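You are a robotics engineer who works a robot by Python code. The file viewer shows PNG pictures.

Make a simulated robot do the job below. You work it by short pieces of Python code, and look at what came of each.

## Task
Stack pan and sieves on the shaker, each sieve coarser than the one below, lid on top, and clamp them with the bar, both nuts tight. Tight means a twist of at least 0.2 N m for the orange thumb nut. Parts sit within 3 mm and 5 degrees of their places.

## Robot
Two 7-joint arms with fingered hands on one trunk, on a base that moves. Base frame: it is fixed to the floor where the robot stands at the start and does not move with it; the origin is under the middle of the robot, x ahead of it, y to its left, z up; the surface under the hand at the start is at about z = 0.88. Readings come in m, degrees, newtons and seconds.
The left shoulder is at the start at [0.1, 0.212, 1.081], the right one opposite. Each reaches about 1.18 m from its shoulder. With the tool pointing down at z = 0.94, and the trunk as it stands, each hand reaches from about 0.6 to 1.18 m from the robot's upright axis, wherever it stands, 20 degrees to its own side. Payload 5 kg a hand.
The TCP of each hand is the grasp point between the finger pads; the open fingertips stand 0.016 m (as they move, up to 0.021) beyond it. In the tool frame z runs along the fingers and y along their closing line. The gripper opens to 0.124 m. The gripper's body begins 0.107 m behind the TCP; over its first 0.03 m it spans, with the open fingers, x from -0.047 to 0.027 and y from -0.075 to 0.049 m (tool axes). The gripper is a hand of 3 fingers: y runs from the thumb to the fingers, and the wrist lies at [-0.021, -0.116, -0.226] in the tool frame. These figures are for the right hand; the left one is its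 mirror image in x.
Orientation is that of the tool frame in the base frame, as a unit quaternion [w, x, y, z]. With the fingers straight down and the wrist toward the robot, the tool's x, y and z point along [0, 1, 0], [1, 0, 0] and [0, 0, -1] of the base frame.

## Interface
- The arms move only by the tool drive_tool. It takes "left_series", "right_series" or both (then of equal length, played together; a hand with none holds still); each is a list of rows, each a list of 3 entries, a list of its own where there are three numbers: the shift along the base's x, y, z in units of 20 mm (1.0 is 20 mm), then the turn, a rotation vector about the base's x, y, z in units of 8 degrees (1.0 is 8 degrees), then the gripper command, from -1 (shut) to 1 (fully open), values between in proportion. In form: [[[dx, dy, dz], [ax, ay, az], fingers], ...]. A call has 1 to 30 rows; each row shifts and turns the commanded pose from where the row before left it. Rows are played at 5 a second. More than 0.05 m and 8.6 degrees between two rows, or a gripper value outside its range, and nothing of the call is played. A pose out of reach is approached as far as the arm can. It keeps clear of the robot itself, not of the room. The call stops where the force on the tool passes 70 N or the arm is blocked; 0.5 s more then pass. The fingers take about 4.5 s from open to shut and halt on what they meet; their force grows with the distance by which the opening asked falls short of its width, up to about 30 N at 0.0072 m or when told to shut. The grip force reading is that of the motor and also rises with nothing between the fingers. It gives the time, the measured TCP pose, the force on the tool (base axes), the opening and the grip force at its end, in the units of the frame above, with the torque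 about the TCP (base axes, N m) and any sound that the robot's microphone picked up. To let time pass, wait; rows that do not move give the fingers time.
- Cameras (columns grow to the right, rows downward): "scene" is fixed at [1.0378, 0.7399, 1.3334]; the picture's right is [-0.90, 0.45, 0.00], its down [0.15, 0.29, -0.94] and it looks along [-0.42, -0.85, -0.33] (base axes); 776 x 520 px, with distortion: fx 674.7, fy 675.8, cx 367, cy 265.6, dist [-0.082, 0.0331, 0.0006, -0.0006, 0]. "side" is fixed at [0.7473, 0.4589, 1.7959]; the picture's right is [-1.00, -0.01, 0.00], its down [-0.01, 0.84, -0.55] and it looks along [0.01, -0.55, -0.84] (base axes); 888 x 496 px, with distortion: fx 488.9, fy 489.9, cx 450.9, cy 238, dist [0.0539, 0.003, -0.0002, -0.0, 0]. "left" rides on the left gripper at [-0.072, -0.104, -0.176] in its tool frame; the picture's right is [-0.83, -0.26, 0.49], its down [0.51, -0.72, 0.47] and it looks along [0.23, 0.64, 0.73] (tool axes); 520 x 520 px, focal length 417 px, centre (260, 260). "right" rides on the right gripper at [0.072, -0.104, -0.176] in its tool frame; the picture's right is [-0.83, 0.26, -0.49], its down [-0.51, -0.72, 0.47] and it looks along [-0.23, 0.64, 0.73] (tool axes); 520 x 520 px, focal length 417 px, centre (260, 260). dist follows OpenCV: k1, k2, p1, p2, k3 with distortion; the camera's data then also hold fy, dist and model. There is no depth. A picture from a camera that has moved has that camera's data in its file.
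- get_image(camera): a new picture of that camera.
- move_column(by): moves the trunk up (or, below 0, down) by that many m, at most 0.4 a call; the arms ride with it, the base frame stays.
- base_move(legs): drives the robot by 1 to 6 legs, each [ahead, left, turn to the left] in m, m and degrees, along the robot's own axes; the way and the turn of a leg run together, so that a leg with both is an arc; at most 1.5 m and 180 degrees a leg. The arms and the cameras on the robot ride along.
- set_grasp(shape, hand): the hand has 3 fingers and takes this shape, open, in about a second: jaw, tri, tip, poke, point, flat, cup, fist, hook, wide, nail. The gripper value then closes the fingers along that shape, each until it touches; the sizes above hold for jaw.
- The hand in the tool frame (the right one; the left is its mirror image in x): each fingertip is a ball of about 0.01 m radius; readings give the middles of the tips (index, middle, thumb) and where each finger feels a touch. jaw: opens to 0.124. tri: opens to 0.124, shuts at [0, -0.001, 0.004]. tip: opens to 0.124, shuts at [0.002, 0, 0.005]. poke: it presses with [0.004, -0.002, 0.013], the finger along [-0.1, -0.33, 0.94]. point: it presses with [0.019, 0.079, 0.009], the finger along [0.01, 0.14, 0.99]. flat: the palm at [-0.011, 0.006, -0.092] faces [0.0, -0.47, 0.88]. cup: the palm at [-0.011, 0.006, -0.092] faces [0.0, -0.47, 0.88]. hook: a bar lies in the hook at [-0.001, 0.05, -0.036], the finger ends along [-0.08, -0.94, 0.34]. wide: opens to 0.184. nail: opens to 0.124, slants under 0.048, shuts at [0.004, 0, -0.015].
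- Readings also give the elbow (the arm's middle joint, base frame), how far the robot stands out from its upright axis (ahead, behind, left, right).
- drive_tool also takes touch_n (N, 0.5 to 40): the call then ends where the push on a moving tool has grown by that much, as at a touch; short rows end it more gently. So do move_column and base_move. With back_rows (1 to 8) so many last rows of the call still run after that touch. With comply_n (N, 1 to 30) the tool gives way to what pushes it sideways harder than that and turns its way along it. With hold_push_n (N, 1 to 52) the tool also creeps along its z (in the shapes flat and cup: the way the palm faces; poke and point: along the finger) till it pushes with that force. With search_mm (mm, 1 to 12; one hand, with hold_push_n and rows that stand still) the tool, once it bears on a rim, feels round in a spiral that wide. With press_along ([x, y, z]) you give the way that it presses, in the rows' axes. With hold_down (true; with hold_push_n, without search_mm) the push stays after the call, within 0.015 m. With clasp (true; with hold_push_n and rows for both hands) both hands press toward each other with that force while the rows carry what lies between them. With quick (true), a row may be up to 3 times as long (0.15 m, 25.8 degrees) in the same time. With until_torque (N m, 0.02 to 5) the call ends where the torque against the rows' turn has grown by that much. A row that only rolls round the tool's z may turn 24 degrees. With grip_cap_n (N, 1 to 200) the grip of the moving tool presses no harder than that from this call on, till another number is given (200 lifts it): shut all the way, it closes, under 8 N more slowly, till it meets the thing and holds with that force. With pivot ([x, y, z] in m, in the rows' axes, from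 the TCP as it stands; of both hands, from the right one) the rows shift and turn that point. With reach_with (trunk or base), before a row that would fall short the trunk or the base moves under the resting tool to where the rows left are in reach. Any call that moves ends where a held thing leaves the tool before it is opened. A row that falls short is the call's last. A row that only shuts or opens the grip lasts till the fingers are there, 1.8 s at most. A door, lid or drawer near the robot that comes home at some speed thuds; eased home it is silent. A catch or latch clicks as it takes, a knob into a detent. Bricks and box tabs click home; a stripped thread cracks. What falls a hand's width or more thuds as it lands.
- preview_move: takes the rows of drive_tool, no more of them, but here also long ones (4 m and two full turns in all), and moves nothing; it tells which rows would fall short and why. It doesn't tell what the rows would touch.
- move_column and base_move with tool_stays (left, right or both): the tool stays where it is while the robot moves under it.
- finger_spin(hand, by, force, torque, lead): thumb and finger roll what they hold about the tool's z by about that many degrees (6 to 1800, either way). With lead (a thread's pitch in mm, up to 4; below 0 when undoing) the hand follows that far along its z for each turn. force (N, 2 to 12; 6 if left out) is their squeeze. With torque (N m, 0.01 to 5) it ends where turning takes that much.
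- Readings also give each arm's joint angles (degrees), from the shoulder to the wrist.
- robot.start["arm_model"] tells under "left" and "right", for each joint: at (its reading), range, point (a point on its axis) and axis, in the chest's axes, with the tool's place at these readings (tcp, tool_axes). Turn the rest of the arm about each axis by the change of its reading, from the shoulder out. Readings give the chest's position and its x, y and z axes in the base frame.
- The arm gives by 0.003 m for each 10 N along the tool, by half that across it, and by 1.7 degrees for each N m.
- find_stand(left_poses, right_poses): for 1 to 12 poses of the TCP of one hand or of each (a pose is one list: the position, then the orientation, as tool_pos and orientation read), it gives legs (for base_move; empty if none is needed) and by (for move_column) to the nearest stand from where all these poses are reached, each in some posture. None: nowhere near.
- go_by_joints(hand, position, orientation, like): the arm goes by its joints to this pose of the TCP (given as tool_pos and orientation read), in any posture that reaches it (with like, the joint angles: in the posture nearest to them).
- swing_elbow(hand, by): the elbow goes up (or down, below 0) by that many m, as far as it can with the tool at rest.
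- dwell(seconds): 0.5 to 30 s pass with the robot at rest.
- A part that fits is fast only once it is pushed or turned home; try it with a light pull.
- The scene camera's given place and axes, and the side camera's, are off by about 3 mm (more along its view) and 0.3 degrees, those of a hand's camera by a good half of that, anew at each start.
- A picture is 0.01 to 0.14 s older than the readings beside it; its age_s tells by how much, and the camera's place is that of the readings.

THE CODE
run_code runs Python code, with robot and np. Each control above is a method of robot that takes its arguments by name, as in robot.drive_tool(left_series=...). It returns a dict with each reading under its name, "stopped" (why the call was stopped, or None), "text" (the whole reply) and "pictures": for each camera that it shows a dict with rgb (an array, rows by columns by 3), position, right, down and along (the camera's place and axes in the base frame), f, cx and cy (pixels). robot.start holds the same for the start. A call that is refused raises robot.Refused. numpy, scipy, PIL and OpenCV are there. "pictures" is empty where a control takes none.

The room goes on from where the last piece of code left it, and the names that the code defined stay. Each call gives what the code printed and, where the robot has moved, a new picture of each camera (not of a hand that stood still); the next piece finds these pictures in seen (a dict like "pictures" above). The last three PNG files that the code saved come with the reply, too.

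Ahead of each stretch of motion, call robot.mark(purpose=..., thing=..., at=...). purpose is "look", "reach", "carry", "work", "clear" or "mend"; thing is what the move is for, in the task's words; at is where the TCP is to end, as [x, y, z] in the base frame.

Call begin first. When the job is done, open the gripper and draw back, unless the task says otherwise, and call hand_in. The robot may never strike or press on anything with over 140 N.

Request:
begin()

```text
The code runs in /workdir/runs/start0.
time_s: 0.0
left_tool_pos: [0.6508, 0.204, 1.1916]
left_orientation: [0.0, 0.707, 0.707, 0.001]
left_ft_force: [-0.5, 0.8, -0.5]
left_ft_torque: [-0.02, -0.02, 0.02]
left_gripper_width: 0.1238
left_finger_force: 0.1
left_shape: jaw
left_fingertips: [[-0.0088, 0.0715, 0.0034], [0.0158, 0.0703, 0.0053], [0.0001, -0.0724, 0.0017]]
left_joint angles: [129.2, 47.0, -45.6, 116.1, 76.0, -115.2, 57.0]
left_elbow: [0.4447, 0.5446, 1.1229]
right_tool_pos: [0.6373, -0.4442, 1.1356]
right_orientation: [0.0, 0.707, 0.707, 0.0]
right_ft_force: [0.0, 0.1, 0.3]
right_ft_torque: [0.03, 0.0, -0.01]
right_gripper_width: 0.1239
right_finger_force: 0.2
right_shape: jaw
right_fingertips: [[0.0096, 0.0713, 0.0042], [-0.0149, 0.0723, 0.0047], [0.0001, -0.072, 0.0016]]
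right_joint angles: [97.9, 62.1, -11.5, 113.3, 71.4, -113.3, 28.3]
right_elbow: [0.3205, -0.6338, 1.0005]
trunk travel left (down, up): [-0.27, 0.294]
robot x, y, heading: [-0.002, 0.0005, -0.2]
stands out: [0.746, 0.298, 0.639, 0.725]
chest position: [0.0842, 0.0005, 1.0929]
chest axes: [[0.8049, 0.0, -0.5935], [0.0, 1.0, 0.0], [0.5935, 0.0, 0.8049]]
at 0 s; pictures: scene, right, left, side
```

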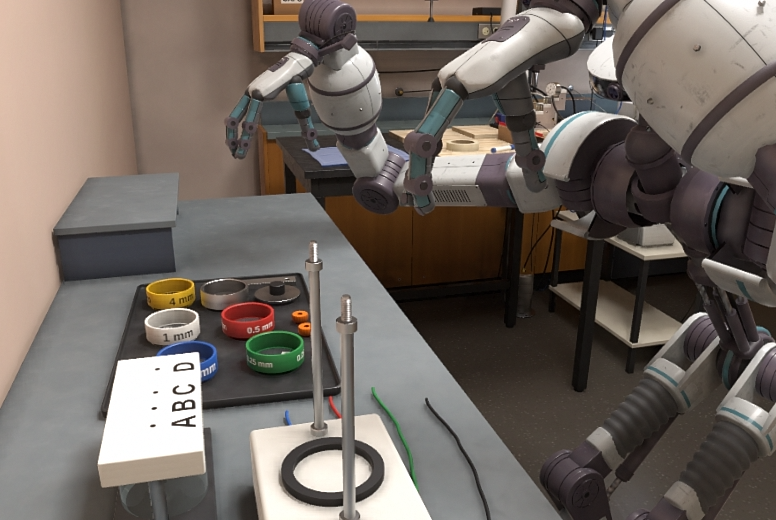

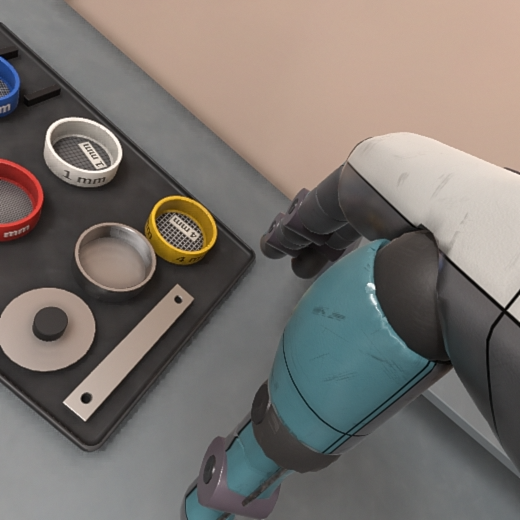

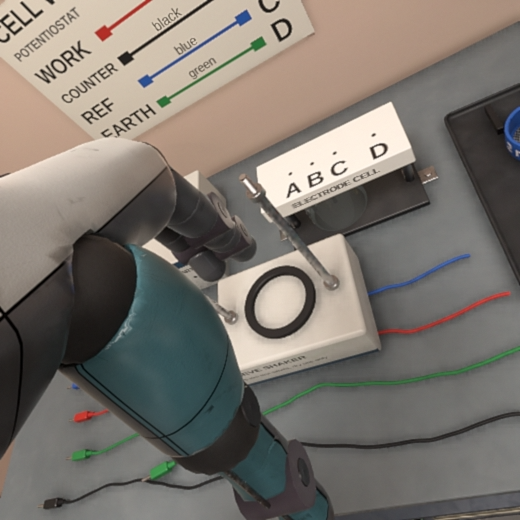

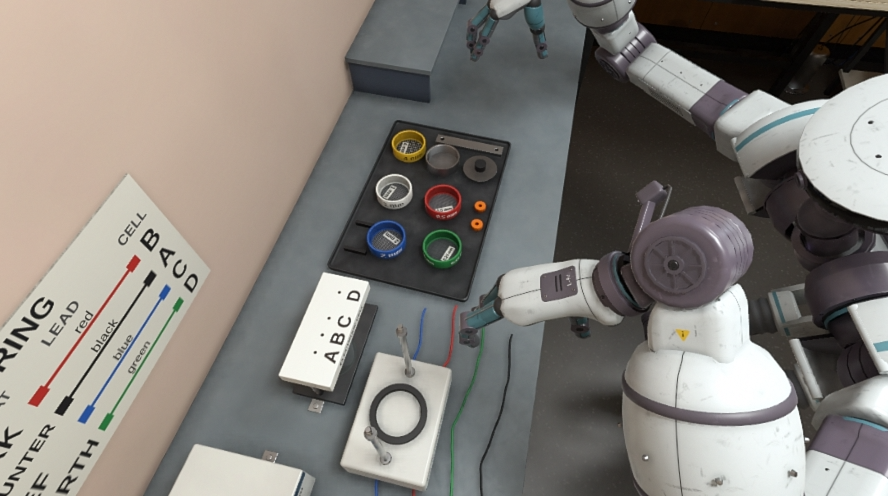

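```python
import cv2, json
from PIL import Image
print(robot.start.keys())
P0=robot.start['pictures']
for k,v in P0.items():
    print(k,{a:(b if a!='rgb' else b.shape) for a,b in v.items()})
print(robot.start['arm_model'])
def crop(pic,x0,y0,x1,y1,s,name,grid=0):
    im=pic['rgb'] if isinstance(pic,dict) else pic
    c=cv2.resize(im[y0:y1,x0:x1],None,fx=s,fy=s,interpolation=cv2.INTER_CUBIC)
    Image.fromarray(c).save(name)
crop(P0['side'],320,110,530,310,5,'a.png')
crop(P0['scene'],120,230,400,520,4,'b.png')
crop(P0['right'],0,80,260,440,3,'c.png')
```

```text
dict_keys(['stopped', 'text', 'time_s', 'left_tool_pos', 'left_orientation', 'left_ft_force', 'left_ft_torque', 'left_gripper_width', 'left_finger_force', 'left_shape', 'left_fingertips', 'left_joint angles', 'left_elbow', 'right_tool_pos', 'right_orientation', 'right_ft_force', 'right_ft_torque', 'right_gripper_width', 'right_finger_force', 'right_shape', 'right_fingertips', 'right_joint angles', 'right_elbow', 'trunk travel left (down, up)', 'robot x, y, heading', 'stands out', 'chest position', 'chest axes', 'pictures', 'arm_model'])
scene {'position': array([1.0378, 0.7399, 1.3334]), 'right': array([-0.8952,  0.4456,  0.    ]), 'down': array([ 0.1468,  0.295 , -0.9442]), 'along': array([-0.4207, -0.8452, -0.3295]), 'f': 674.7, 'cx': 367.0, 'cy': 265.6, 'fy': 675.8, 'dist': array([-0.082 ,  0.0331,  0.0006, -0.0006,  0.    ]), 'model': 'radial', 'age_s': 0.043, 'rgb': (520, 776, 3)}
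right {'position': array([ 0.534 , -0.373 ,  1.3105]), 'right': array([ 0.262 , -0.8301,  0.4923]), 'down': array([-0.7223, -0.5069, -0.4704]), 'along': array([ 0.64  , -0.2323, -0.7324]), 'f': 417.2, 'cx': 260.0, 'cy': 260.0, 'age_s': 0.038, 'rgb': (520, 520, 3)}
left {'position': array([0.5458, 0.1315, 1.3691]), 'right': array([-0.2629, -0.829 , -0.4936]), 'down': array([-0.7205,  0.509 , -0.4711]), 'along': array([ 0.6417,  0.2318, -0.7311]), 'f': 417.2, 'cx': 260.0, 'cy': 260.0, 'age_s': 0.044, 'rgb': (520, 520, 3)}
side {'position': array([0.7473, 0.4589, 1.7959]), 'right': array([-0.9999, -0.0141,  0.    ]), 'down': array([-0.0118,  0.838 , -0.5455]), 'along': array([ 0.0077, -0.5454, -0.8381]), 'f': 488.9, 'cx': 450.9, 'cy': 238.0, 'fy': 489.9, 'dist': array([ 0.0539,  0.003 , -0.0002, -0.    ,  0.    ]), 'model': 'radial', 'age_s': 0.093, 'rgb': (496, 888, 3)}
{'left': {'at': [129.21, 46.98, -45.55, 116.05, 76.0, -115.17, 56.95], 'range': [[-66.0, 170.0], [-23.0, 147.0], [-147.0, 147.0], [2.0, 144.0], [-164.0, 164.0], [-115.0, 115.0], [-172.0, 172.0]], 'point': [[0.02, 0.1279, 0.0], [0.02, 0.2117, 0.0], [0.0959, 0.3167, 0.0619], [0.2715, 0.544, 0.2376], [0.2503, 0.4527, 0.3493], [0.1703, 0.2249, 0.5278], [0.223, 0.2249, 0.5121]], 'axis': [[0.0, -1.0, 0.0], [-0.6321, 0.0, 0.7749], [-0.5287, -0.7311, -0.4313], [0.848, -0.4777, -0.2296], [0.2665, 0.7587, -0.5945], [-0.2394, -0.5453, -0.8033], [-0.9583, -0.0001, 0.2857]], 'slides': [False, False, False, False, False, False, False], 'tcp': [0.3973, 0.2035, 0.4151], 'tool_axes': [[-0.0001, 1.0, 0.0], [0.8049, 0.0001, 0.5934], [0.5934, 0.0001, -0.8049]]}, 'right': {'at': [97.91, 62.06, -11.47, 113.35, 71.36, -113.3, 28.32], 'range': [[-66.0, 170.0], [-23.0, 147.0], [-147.0, 147.0], [2.0, 144.0], [-164.0, 164.0], [-115.0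, 115.0], [-172.0, 172.0]], 'point': [[0.02, -0.128, 0.0], [0.02, -0.2117, 0.0], [0.0866, -0.3385, 0.0092], [0.2434, -0.631, 0.0666], [0.2384, -0.5973, 0.2083], [0.1939, -0.4665, 0.4749], [0.2466, -0.4665, 0.4592]], 'axis': [[0.0, -1.0, 0.0], [0.1377, 0.0, -0.9905], [0.4641, -0.8834, 0.0645], [-0.8849, -0.4592, 0.0778], [-0.148, 0.4356, 0.8879], [0.1356, -0.8803, 0.4545], [0.9583, 0.0001, -0.2858]], 'slides': [False, False, False, False, False, False, False], 'tcp': [0.4209, -0.4451, 0.3621], 'tool_axes': [[0.0, 1.0, 0.0001], [0.805, -0.0001, 0.5933], [0.5933, 0.0001, -0.805]]}}
at 0 s; pictures: a.png, b.png, c.png
```

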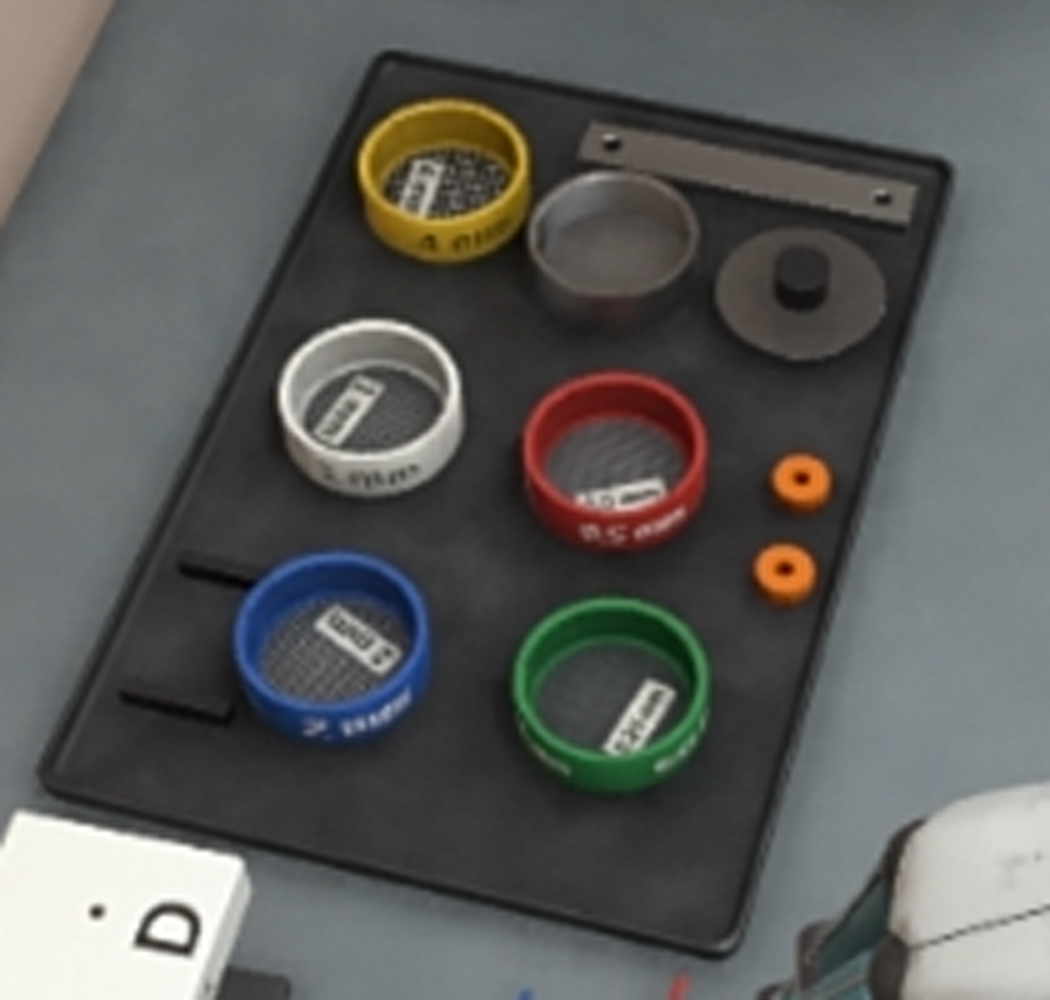

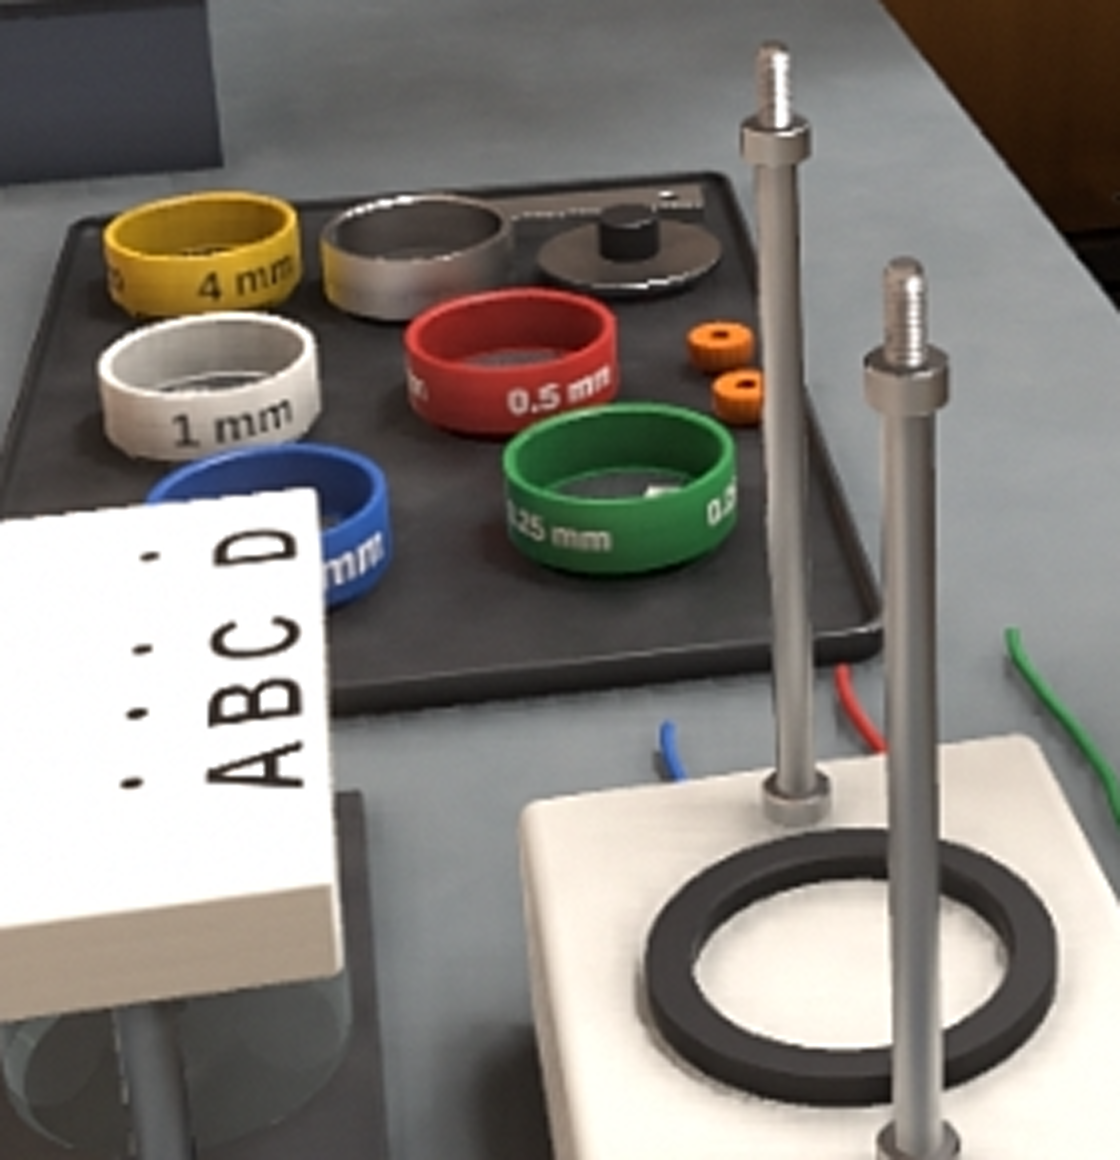

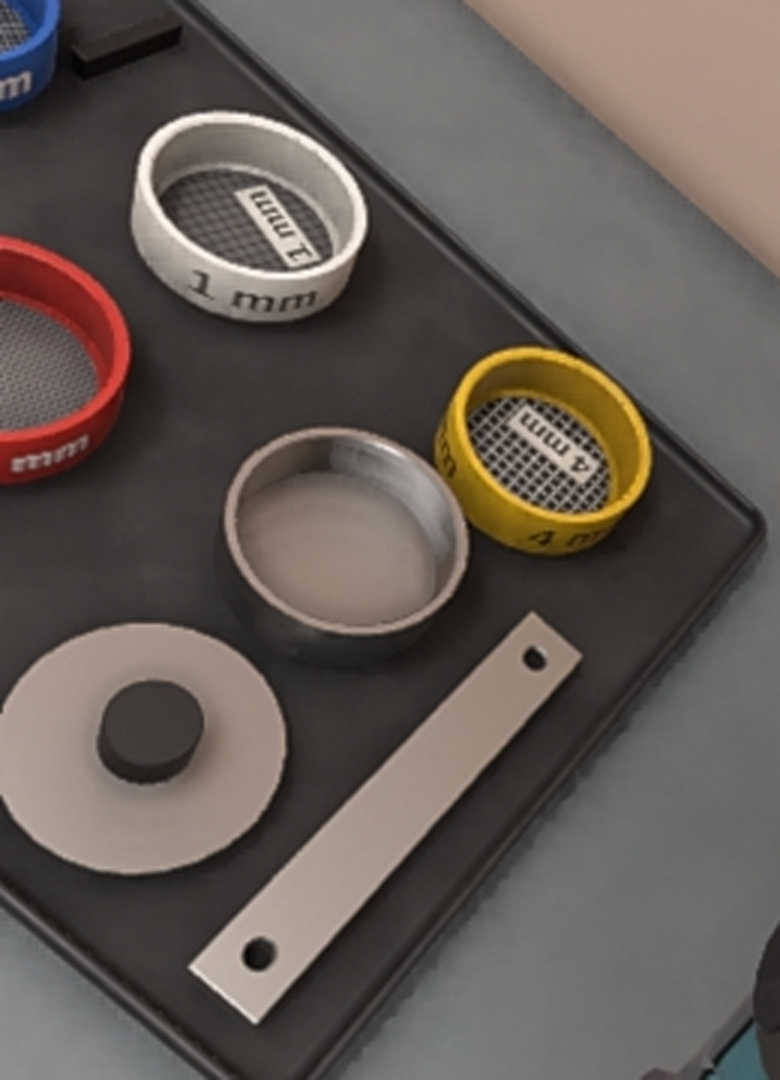

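```python
def K(p): return np.array([[p['f'],0,p['cx']],[0,p.get('fy',p['f']),p['cy']],[0,0,1.]])
def Rm(p):
    R=np.array([p['right'],p['down'],p['along']],float)
    u,s,vt=np.linalg.svd(R); return u@vt
def proj(p,X):
    X=np.atleast_2d(np.array(X,float)); Xc=(X-p['position'])@Rm(p).T
    d=np.array(p.get('dist',np.zeros(5)),float)
    uv,_=cv2.projectPoints(Xc,np.zeros(3),np.zeros(3),K(p),d)
    return uv.reshape(-1,2)
def ray(p,u,v):
    d=np.array(p.get('dist',np.zeros(5)),float)
    n=cv2.undistortPoints(np.array([[[u,v]]],float),K(p),d).ravel()
    r=Rm(p).T@np.array([n[0],n[1],1.]); return r/np.linalg.norm(r)
def onz(p,u,v,z):
    r=ray(p,u,v); return p['position']+r*(z-p['position'][2])/r[2]
def tri(obs):
    A=np.zeros((3,3));b=np.zeros(3)
    for p,u,v in obs:
        r=ray(p,u,v);M=np.eye(3)-np.outer(r,r);A+=M;b+=M@p['position']
    X=np.linalg.solve(A,b)
    return X,[np.round(proj(p,X)[0]-[u,v],1) for p,u,v in obs]
np.set_printoptions(precision=4,suppress=True)
crop(P0['side'],330,310,470,496,6,'a.png')
crop(P0['left'],200,160,400,400,5,'b.png')
crop(P0['scene'],230,265,330,345,10,'c.png')
```

```text
at 0 s; pictures: a.png, b.png, c.png
```

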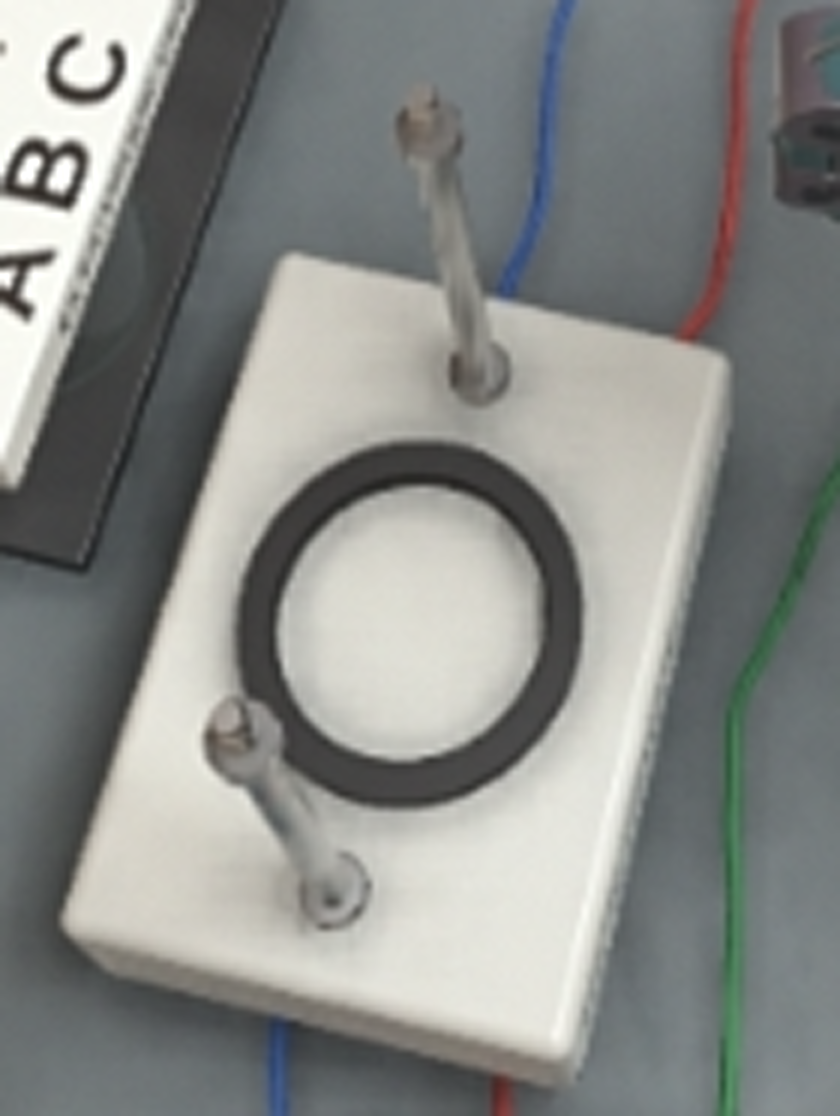

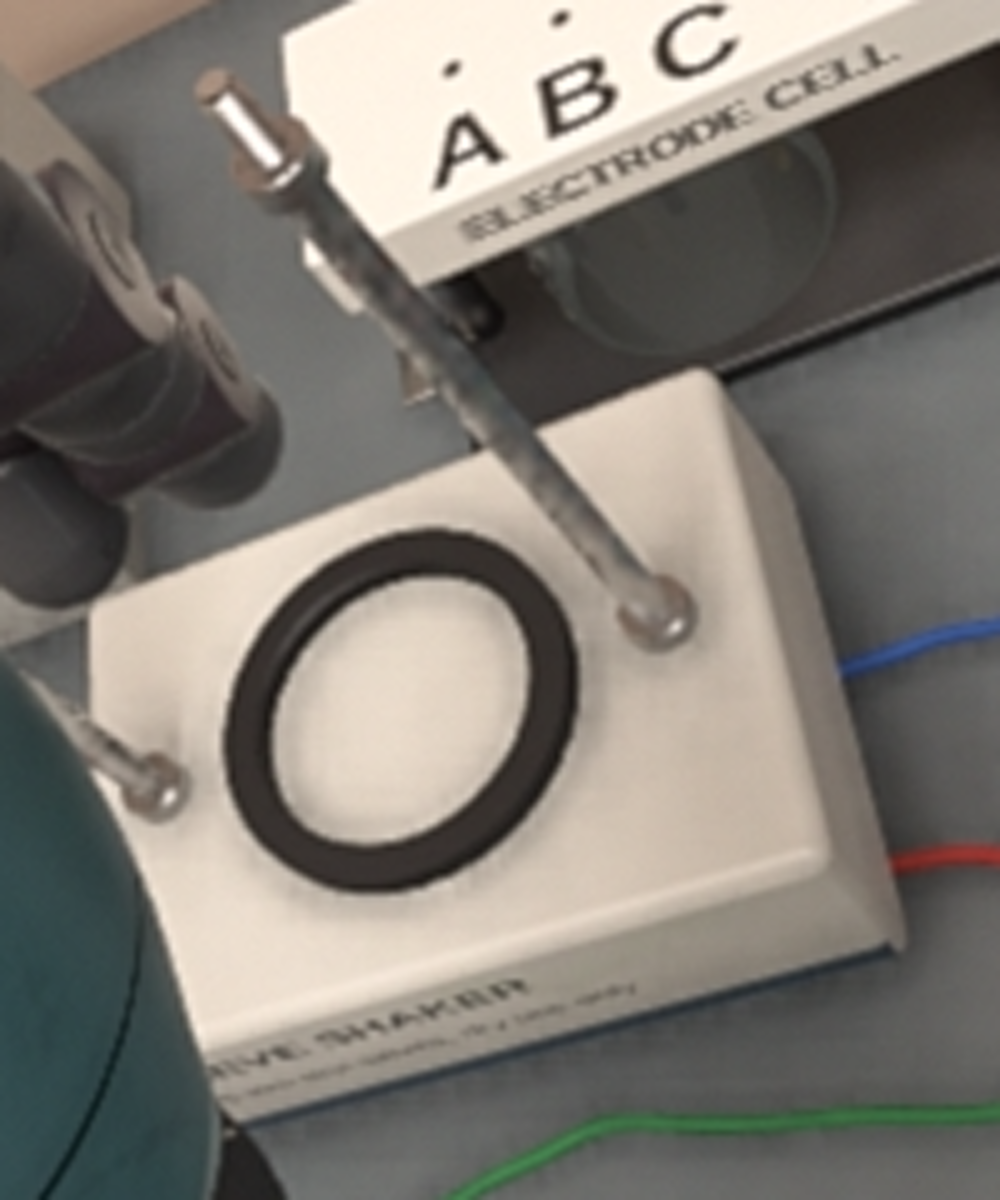

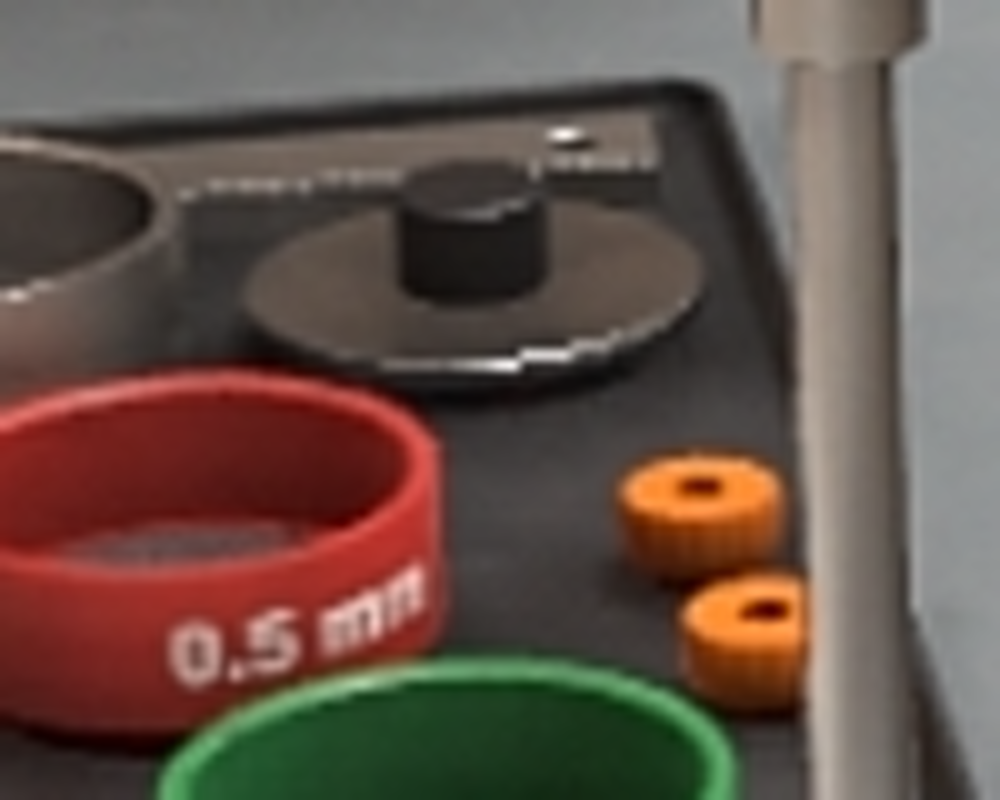

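```python
def cp(x0,y0,s): return lambda U,V:(x0+(U+.5)/s-.5,y0+(V+.5)/s-.5)
sd=cp(320,110,5); sc=cp(120,230,4); rt=cp(0,80,3); sd2=cp(330,310,6); lf=cp(200,160,5)
S,C,Rr,L=P0['side'],P0['scene'],P0['right'],P0['left']
F={'yellow':[(S,*sd(445,165)),(C,*sc(201,226)),(Rr,*rt(549,435))],
'pan':[(S,*sd(614,236)),(C,*sc(418,227)),(Rr,*rt(346,530))],
'white':[(S,*sd(370,390)),(C,*sc(208,352)),(Rr,*rt(252,195))],
'red':[(S,*sd(616,442)),(C,*sc(510,327))],
'green':[(S,*sd(611,679)),(C,*sc(619,453))],
'blue':[(S,*sd(333,631)),(C,*sc(267,495))],
'knob':[(S,*sd(802,265)),(C,*sc(629,215)),(Rr,*rt(153,724))],
'nut1':[(S,*sd(801,478)),(C,*sc(720,334))],
'nut2':[(S,*sd(785,569)),(C,*sc(747,384))],
'barh1':[(S,*sd(882,197)),(C,*sc(668,196)),(Rr,*rt(259,954))],
'barh2':[(S,*sd(612,143)),(Rr,*rt(536,657))],
'postR_top':[(S,*sd2(422,97)),(C,*sc(772,46)),(L,*lf(214,85))],
'postL_top':[(S,*sd2(228,715)),(C,*sc(903,264))],
'postR_col':[(S,*sd2(429,127)),(C,*sc(775,125)),(L,*lf(270,157))],
'postL_col':[(S,*sd2(242,737)),(C,*sc(906,360))],
'postR_base':[(S,*sd2(478,367)),(C,*sc(796,790)),(L,*lf(655,607))],
'postL_base':[(S,*sd2(335,887)),(C,*sc(918,1142)),(L,*lf(152,783))],
'ring':[(S,*sd2(409,622)),(C,*sc(851,955)),(L,*lf(401,705))],
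'dotD':[(S,*sd(97,911)),(C,*sc(149,556)),(L,374,134.5)],
}
G={}
for k,o in F.items():
    X,e=tri(o);G[k]=X;print(k,X,e)
print(np.linalg.norm(G['barh1']-G['barh2']),np.linalg.norm(G['postR_top']-G['postL_top']))
```

```text
yellow [ 0.8614 -0.3903  0.9159] [array([0.7, 0.2]), array([-1.4, -0.4]), array([-0.8,  0.4])]
pan [ 0.777  -0.3457  0.9159] [array([0.9, 0.1]), array([-1.6, -0.1]), array([-0.9,  0.1])]
white [ 0.8866 -0.2474  0.9175] [array([0.9, 0.4]), array([-1.8, -0.6]), array([-0.6,  0.3])]
red [ 0.7734 -0.2193  0.9171] [array([0.8, 0.5]), array([-1.3, -0.4])]
green [ 0.7724 -0.0926  0.9171] [array([1. , 0.6]), array([-1.6, -0.4])]
blue [ 0.8922 -0.1155  0.9167] [array([1. , 0.6]), array([-1.8, -0.5])]
knob [ 0.6865 -0.3308  0.9119] [array([1. , 0.5]), array([-1.8, -0.4]), array([-0.8,  0.4])]
nut1 [ 0.6887 -0.2121  0.9008] [array([0.9, 0.6]), array([-1.5, -0.4])]
nut2 [ 0.6968 -0.1618  0.9006] [array([0.9, 0.6]), array([-1.5, -0.4])]
barh1 [ 0.6453 -0.3932  0.893 ] [array([0.7, 0.4]), array([-1.2, -0.3]), array([-0.5,  0.3])]
barh2 [ 0.7826 -0.4285  0.8942] [array([-0.1, -0.1]), array([-0.3,  0.2])]
postR_top [0.8218 0.1893 1.1534] [array([0.5, 0.8]), array([-2.5, -2.1]), array([0.8, 2.1])]
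postL_top [0.851  0.3251 1.1523] [array([1.3, 1. ]), array([-2.7, -0.7])]
postR_col [0.8216 0.1895 1.1344] [array([0.6, 1.1]), array([-2.5, -2. ]), array([1. , 1.4])]
postL_col [0.8507 0.3254 1.1334] [array([1.3, 0.9]), array([-2.6, -0.7])]
postR_base [0.8216 0.1893 0.9558] [array([1., 1.]), array([-2.8, -1. ]), array([0.2, 0.5])]
postL_base [0.8507 0.3264 0.9579] [array([0.8, 1. ]), array([-2.4, -0.9]), array([0.2, 0.3])]
ring [0.8361 0.258  0.9538] [array([1.3, 0.1]), array([-2.5,  0.1]), array([-0.7,  0.3])]
dotD [0.9556 0.0552 0.99  ] [array([1.1, 0.4]), array([-3. , -1.4]), array([-0.1,  1.3])]
0.14181709360415518 0.13886581296190742
at 0 s; pictures: none, as the robot has not moved
```

```python
from scipy.spatial.transform import Rotation as Rot
R0=Rot.from_matrix(np.array([[0,1,0],[1,0,0],[0,0,-1.]]).T)
def Ryaw(a): return Rot.from_euler('z',a,degrees=True)*R0
def q2R(q): return Rot.from_quat([q[1],q[2],q[3],q[0]])
def R2q(R): x=R.as_quat(); return [float(x[3]),float(x[0]),float(x[1]),float(x[2])]
def pose(p,a): return [float(x) for x in p]+R2q(Ryaw(a))
ps=[pose([.777,-.346,.91],35),pose([.772,-.093,.91],35),pose([.887,-.247,.91],35),pose([.892,-.115,.91],35),pose([.861,-.39,.91],0),pose([.686,-.33,.91],0),pose([.714,-.411,.90],75.6),
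    pose([.836,.258,.975],-12),pose([.836,.258,1.19],-12),pose([.851,.326,1.19],-12),pose([.72,.21,1.02],-12),pose([.72,.21,1.16],-12)]
print(robot.find_stand(right_poses=ps)['text'])
st=robot.start
def prev(hand,pts,st):
    p=np.array(st[hand+'_tool_pos']);R=q2R(st[hand+'_orientation']);rows=[]
    for q,a in pts:
        R2=Ryaw(a) if np.isscalar(a) else a
        rows.append([((np.array(q)-p)/.02).tolist(),((R2*R.inv()).as_rotvec(degrees=True)/8).tolist(),1]);p=np.array(q);R=R2
    return robot.preview_move(**{hand+'_series':rows})['text']
print(prev('left',[([.58,.56,1.15],10)],st))
print(prev('right',[([.777,-.346,.91],35),([.777,-.346,1.0],35),([.72,0.0,1.02],0),([.72,.21,1.02],-12),([.836,.258,1.02],-12),([.836,.258,.975],-12),([.836,.258,1.19],-12)],st))
```

```text
legs: [[0.075, 0.15, 0.0]]
by: 0.0
every row is in reach
left fingertips at the last pose, as now bent (base frame): [[0.651, 0.563, 1.146], [0.646, 0.588, 1.145], [0.508, 0.547, 1.148]]
right hand would fall short: row 4, 5, 6, 7 (row 4: the arm would meet the other arm; short by 0.065 m and 3.0 degrees; the last pose is in reach with the trunk moved by -0.05 m; with reach_with the robot looks for a place from which the rows are in reach)
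right fingertips at the last pose, as now bent (base frame): [[0.908, 0.251, 1.185], [0.903, 0.226, 1.184], [0.766, 0.272, 1.187]]
at 0 s; pictures: scene, side
```

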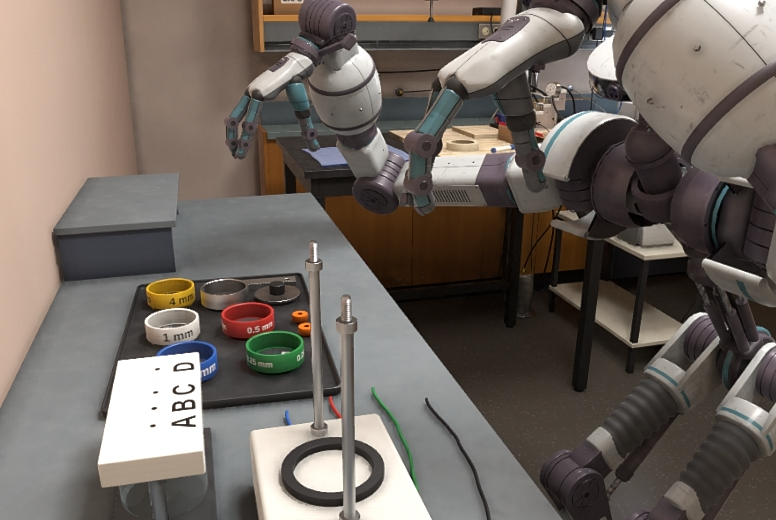

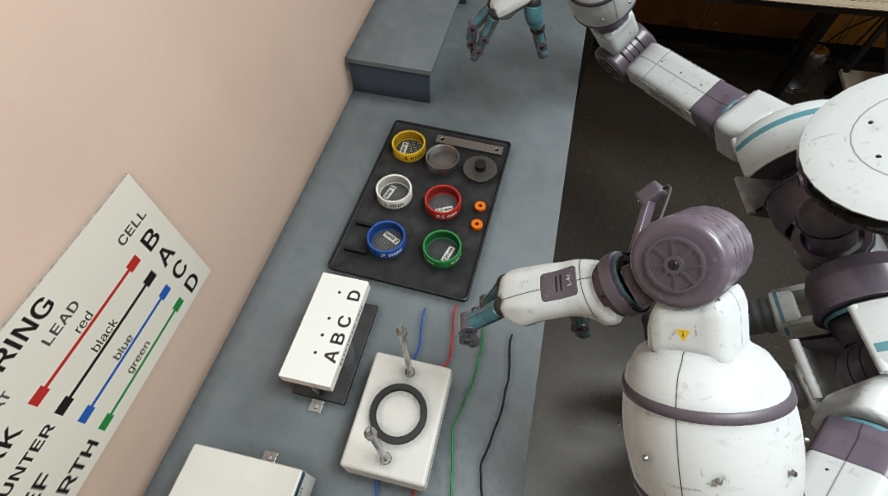

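```python
def prows(hand,pts,st):
    p=np.array(st[hand+'_tool_pos']);R=q2R(st[hand+'_orientation']);rows=[]
    for q,a in pts:
        R2=Ryaw(a) if np.isscalar(a) else a
        rows.append([((np.array(q)-p)/.02).tolist(),((R2*R.inv()).as_rotvec(degrees=True)/8).tolist(),1]);p=np.array(q);R=R2
    return rows
def prev2(lp,pts,st):
    r=prows('right',pts,st);l=prows('left',[lp]*len(pts),st)
    return robot.preview_move(left_series=l,right_series=r)['text']
LP=([.58,.56,1.15],10)
print(prev2(LP,[([.777,-.346,.91],35),([.777,-.346,1.0],35),([.72,0.0,1.02],0),([.72,.21,1.02],-12),([.836,.258,1.02],-12),([.836,.258,.975],-12),([.836,.258,1.1],-12),([.836,.258,1.19],-12),([.851,.326,1.19],-12),([.851,.326,1.19],20)],st))
for p in ps: print(np.round(p[:3],3),robot.find_stand(right_poses=[p])['text'].replace('\n',' '))
```

```text
every row is in reach
left fingertips at the last pose, as now bent (base frame): [[0.651, 0.563, 1.146], [0.646, 0.588, 1.145], [0.508, 0.547, 1.148]]
right fingertips at the last pose, as now bent (base frame): [[0.915, 0.358, 1.185], [0.924, 0.335, 1.184], [0.784, 0.3, 1.187]]
[ 0.777 -0.346  0.91 ] legs: [] by: 0.0
[ 0.772 -0.093  0.91 ] legs: [] by: 0.0
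[ 0.887 -0.247  0.91 ] legs: [] by: 0.0
[ 0.892 -0.115  0.91 ] legs: [] by: 0.0
[ 0.861 -0.39   0.91 ] legs: [] by: 0.0
[ 0.686 -0.33   0.91 ] legs: [] by: 0.0
[ 0.714 -0.411  0.9  ] legs: [] by: 0.0
[0.836 0.258 0.975] legs: [[0.075, 0.0, 0.0]] by: 0.0
[0.836 0.258 1.19 ] legs: [[0.075, 0.15, 0.0]] by: 0.0
[0.851 0.326 1.19 ] legs: [[0.075, 0.225, 0.0]] by: 0.0
[0.72 0.21 1.02] legs: [] by: 0.1
[0.72 0.21 1.16] legs: [[0.0, 0.075, 0.0]] by: 0.0
at 0 s; pictures: scene, side
```

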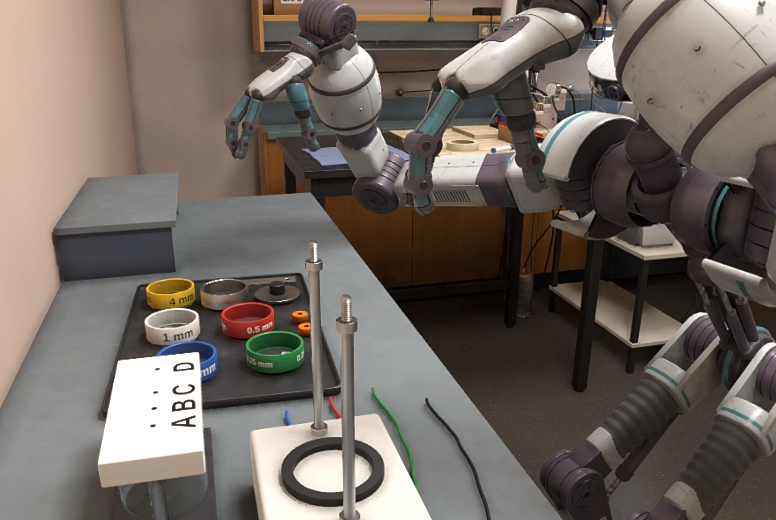

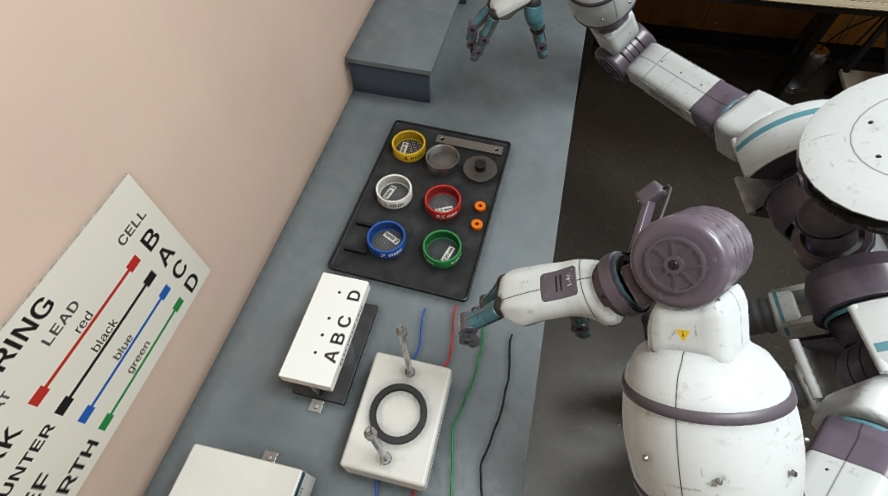

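```python
from scipy.ndimage import gaussian_filter1d, map_coordinates
last=robot.start
cmd={h:dict(p=np.array(last[h+'_tool_pos']),R=q2R(last[h+'_orientation']),g=1.0) for h in('left','right')}
ALL=[('scene',P0['scene']),('side',P0['side'])]
def gw(w): return float(np.clip(w/0.124*2-1,-1,1))
def plan(hand,wps,vmax=0.04,amax=7.0,blend=0.03,acc=0.012,nmin=1,n=None):
    # wps: list of (pos,yaw or Rot,grip); corners rounded, eased at both ends
    c=cmd[hand];pts=[np.r_[c['p'],0,0,0,c['g']]]
    for p,a,g in wps:
        R=Ryaw(a) if np.isscalar(a) else a
        pts.append(np.r_[p,(R*c['R'].inv()).as_rotvec(degrees=True),g])
    pts=np.array(pts,float)
    def dist(a,b): return max(np.linalg.norm(a[:3]-b[:3]),np.linalg.norm(a[3:6]-b[3:6])/amax*vmax,1e-7)
    bl=blend if not np.isscalar(blend) else [blend]*len(pts)
    path=[pts[0]]
    for i in range(1,len(pts)-1):
        d0,d1=dist(pts[i-1],pts[i]),dist(pts[i],pts[i+1]);b=bl[i-1]
        a0=pts[i]+(pts[i-1]-pts[i])*min(b/d0,.5 if i>1 else .8);a1=pts[i]+(pts[i+1]-pts[i])*min(b/d1,.5 if i<len(pts)-2 else .8)
        for t in np.linspace(0,1,12): path.append((1-t)**2*a0+2*t*(1-t)*pts[i]+t*t*a1)
    path.append(pts[-1]);path=np.array(path)
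    s=np.r_[0,np.cumsum([dist(a,b) for a,b in zip(path[:-1],path[1:])])];Lg=s[-1]
    v=min(vmax,np.sqrt(Lg*acc));ta=v/acc;T=Lg/v+ta
    N=n or max(int(np.ceil(T)),nmin);t=np.arange(N+1)/N*T
    ss=np.where(t<ta,.5*acc*t*t,np.where(t>T-ta,Lg-.5*acc*(T-t)**2,v*(t-ta/2)))
    Q=np.array([np.interp(ss,s,path[:,j]) for j in range(7)]).T
    rows=[]
    for a,b in zip(Q[:-1],Q[1:]):
        dr=(Rot.from_rotvec(b[3:6],degrees=True)*Rot.from_rotvec(a[3:6],degrees=True).inv()).as_rotvec(degrees=True)
        rows.append([((b[:3]-a[:3])/.02).tolist(),(dr/8).tolist(),float(np.clip(b[6],-1,1))])
    return rows
def brief(r,h='right'):
    R=q2R(r[h+'_orientation']);e=(R*R0.inv()).as_euler('ZYX',degrees=True)
    print('t',r['time_s'],'stop:',r['stopped'],'| pos',r[h+'_tool_pos'],'ypr',np.round(e,2),'F',r[h+'_ft_force'],'T',r[h+'_ft_torque'],'w',r[h+'_gripper_width'],'gf',r[h+'_finger_force'])
    for k in r:
        if k not in robot.start: print('   ',k,':',r[k])
def sync(h='right'):
    cmd[h]['p']=np.array(last[h+'_tool_pos']);cmd[h]['R']=q2R(last[h+'_orientation'])
def run(right=None,left=None,**kw):
    global last
    a={}
    if right:a['right_series']=right
    if left:a['left_series']=left
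    r=robot.drive_tool(**a,**kw);last={**last,**r}
    for h,rows in(('right',right),('left',left)):
        if not rows: continue
        for d,w,g in rows:
            cmd[h]['p']=cmd[h]['p']+np.array(d)*.02;cmd[h]['R']=Rot.from_rotvec(np.array(w)*8,degrees=True)*cmd[h]['R'];cmd[h]['g']=g
        if r['stopped'] or 'hold_push_n' in kw or 'comply_n' in kw: sync(h)
        brief(r,h)
    return r
rr=plan('right',[([.777,-.346,.985],35,gw(.106))],n=14)
ll=plan('left',[([.58,.56,1.15],0,1)],n=14)
robot.mark(purpose='reach',thing='pan',at=[.777,-.346,.911])
r=run(rr,ll);print(r['text'])
```

```text
t 3.3 stop: None | pos [0.7773, -0.3447, 0.9836] ypr [34.72  0.15  0.05] F [-0.2, 0.0, 0.3] T [0.01, -0.01, -0.02] w 0.1066 gf 0.0
    left joints allow a turn about the tool's z of : [90.0, -50.0]
    right joints allow a turn about the tool's z of : [180.0, -160.0]
t 3.3 stop: None | pos [0.5798, 0.5595, 1.1503] ypr [ 0.   -0.08 -0.08] F [-0.4, 0.6, -0.4] T [0.0, -0.02, 0.0] w 0.1238 gf 0.0
    left joints allow a turn about the tool's z of : [90.0, -50.0]
    right joints allow a turn about the tool's z of : [180.0, -160.0]
time_s: 3.3
left_tool_pos: [0.5798, 0.5595, 1.1503]
left_orientation: [0.001, 0.707, 0.707, 0.0]
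left_ft_force: [-0.4, 0.6, -0.4]
left_ft_torque: [0.0, -0.02, 0.0]
left_gripper_width: 0.1238
left_finger_force: 0.0
left_shape: jaw
left_fingertips: [[-0.0088, 0.0715, 0.0034], [0.0158, 0.0703, 0.0053], [0.0001, -0.0724, 0.0017]]
left_joint angles: [125.7, 89.7, -50.1, 108.6, 90.5, -92.1, 18.9]
left_elbow: [0.1319, 0.6906, 1.104]
right_tool_pos: [0.7773, -0.3447, 0.9836]
right_orientation: [-0.001, 0.464, 0.886, -0.001]
right_ft_force: [-0.2, 0.0, 0.3]
right_ft_torque: [0.01, -0.01, -0.02]
right_gripper_width: 0.1066
right_finger_force: 0.0
right_shape: jaw
right_fingertips: [[0.0092, 0.0619, 0.0053], [-0.0148, 0.0632, 0.0041], [0.0001, -0.0637, 0.0043]]
right_joint angles: [94.4, 53.1, -27.2, 100.1, 76.6, -90.5, -2.8]
right_elbow: [0.371, -0.5859, 0.9477]
left joints allow a turn about the tool's z of: [90.0, -50.0]
right joints allow a turn about the tool's z of: [180.0, -160.0]
trunk travel left (down, up): [-0.27, 0.294]
robot x, y, heading: [-0.002, 0.0005, -0.2]
stands out: [0.87, 0.298, 0.763, 0.679]
chest position: [0.0842, 0.0006, 1.0929]
chest axes: [[0.8049, 0.0, -0.5934], [0.0, 1.0, -0.0001], [0.5934, 0.0001, 0.8049]]
at 3 s; pictures: scene, right, left, side
```

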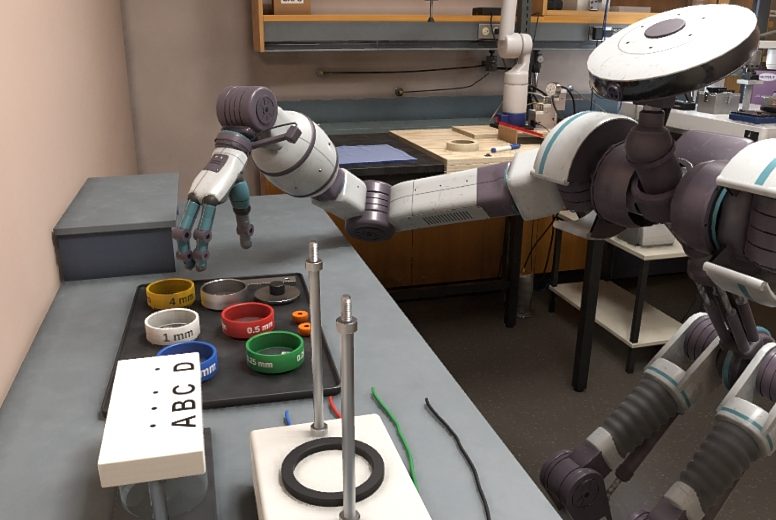

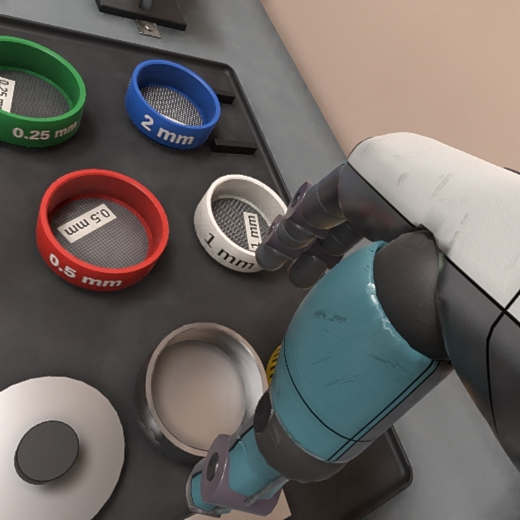

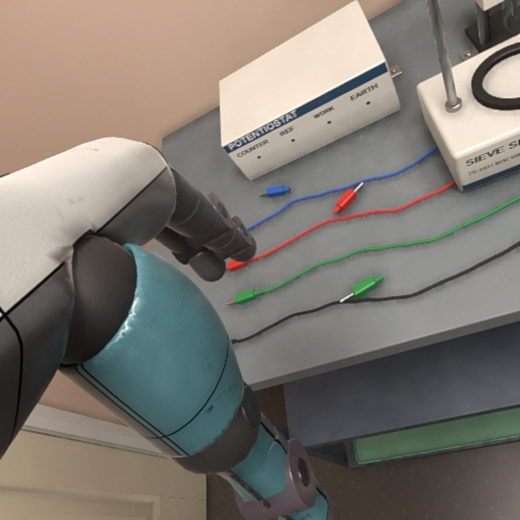

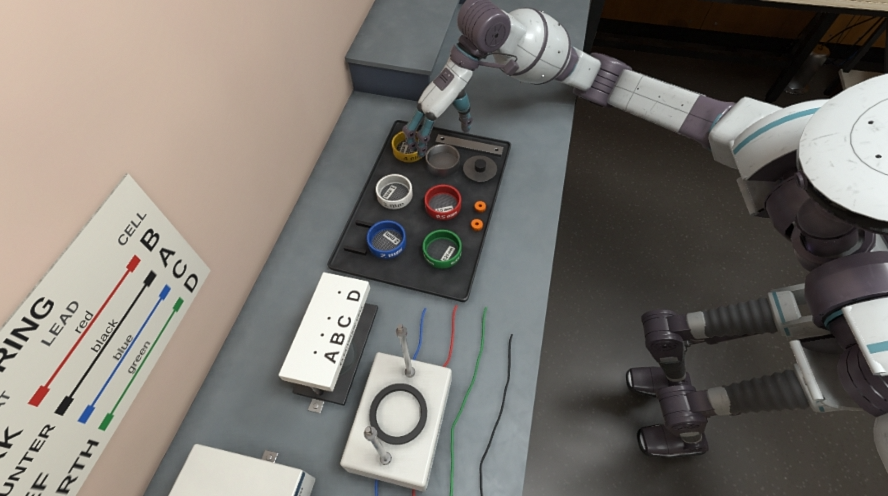

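```python
P1=dict(seen)
from scipy.optimize import least_squares
def circ(c,r,th=None):
    th=np.linspace(0,2*np.pi,73) if th is None else th
    return np.c_[c[0]+r*np.cos(th),c[1]+r*np.sin(th),np.full(len(th),c[2])]
def overlay(p,curves,box,s,name,pts=None,gam=1.0):
    x0,y0,x1,y1=box;x0=max(x0,0);y0=max(y0,0)
    im=cv2.resize(p['rgb'][y0:y1,x0:x1],None,fx=s,fy=s,interpolation=cv2.INTER_CUBIC)
    im=(255*(im/255.)**gam).astype(np.uint8).copy()
    cols=[(255,0,255),(0,255,255),(255,255,0),(0,255,0),(255,80,80)]
    for i,cv in enumerate(curves):
        uv=(proj(p,cv)-[x0,y0]+.5)*s-.5
        for u,v in uv: cv2.circle(im,(int(round(u)),int(round(v))),1,cols[i%5],-1)
    if pts is not None:
        for u,v in (np.array(pts)-[x0,y0]+.5)*s-.5: cv2.circle(im,(int(round(u)),int(round(v))),1,(0,255,0),-1)
    if name: Image.fromarray(im).save(name)
    return im
cs=[circ(G[k],r) for k in['pan','red','white','blue','green','yellow'] for r in(.04,.036)]
overlay(P1['right'],cs,(0,20,300,300),4,'a.png',gam=.7)
overlay(P1['right'],cs,(0,300,300,520),4,'b.png',gam=.7)
crop(P1['left'],400,0,520,200,6,'c.png')
```

```text
at 3 s; pictures: a.png, b.png, c.png
```

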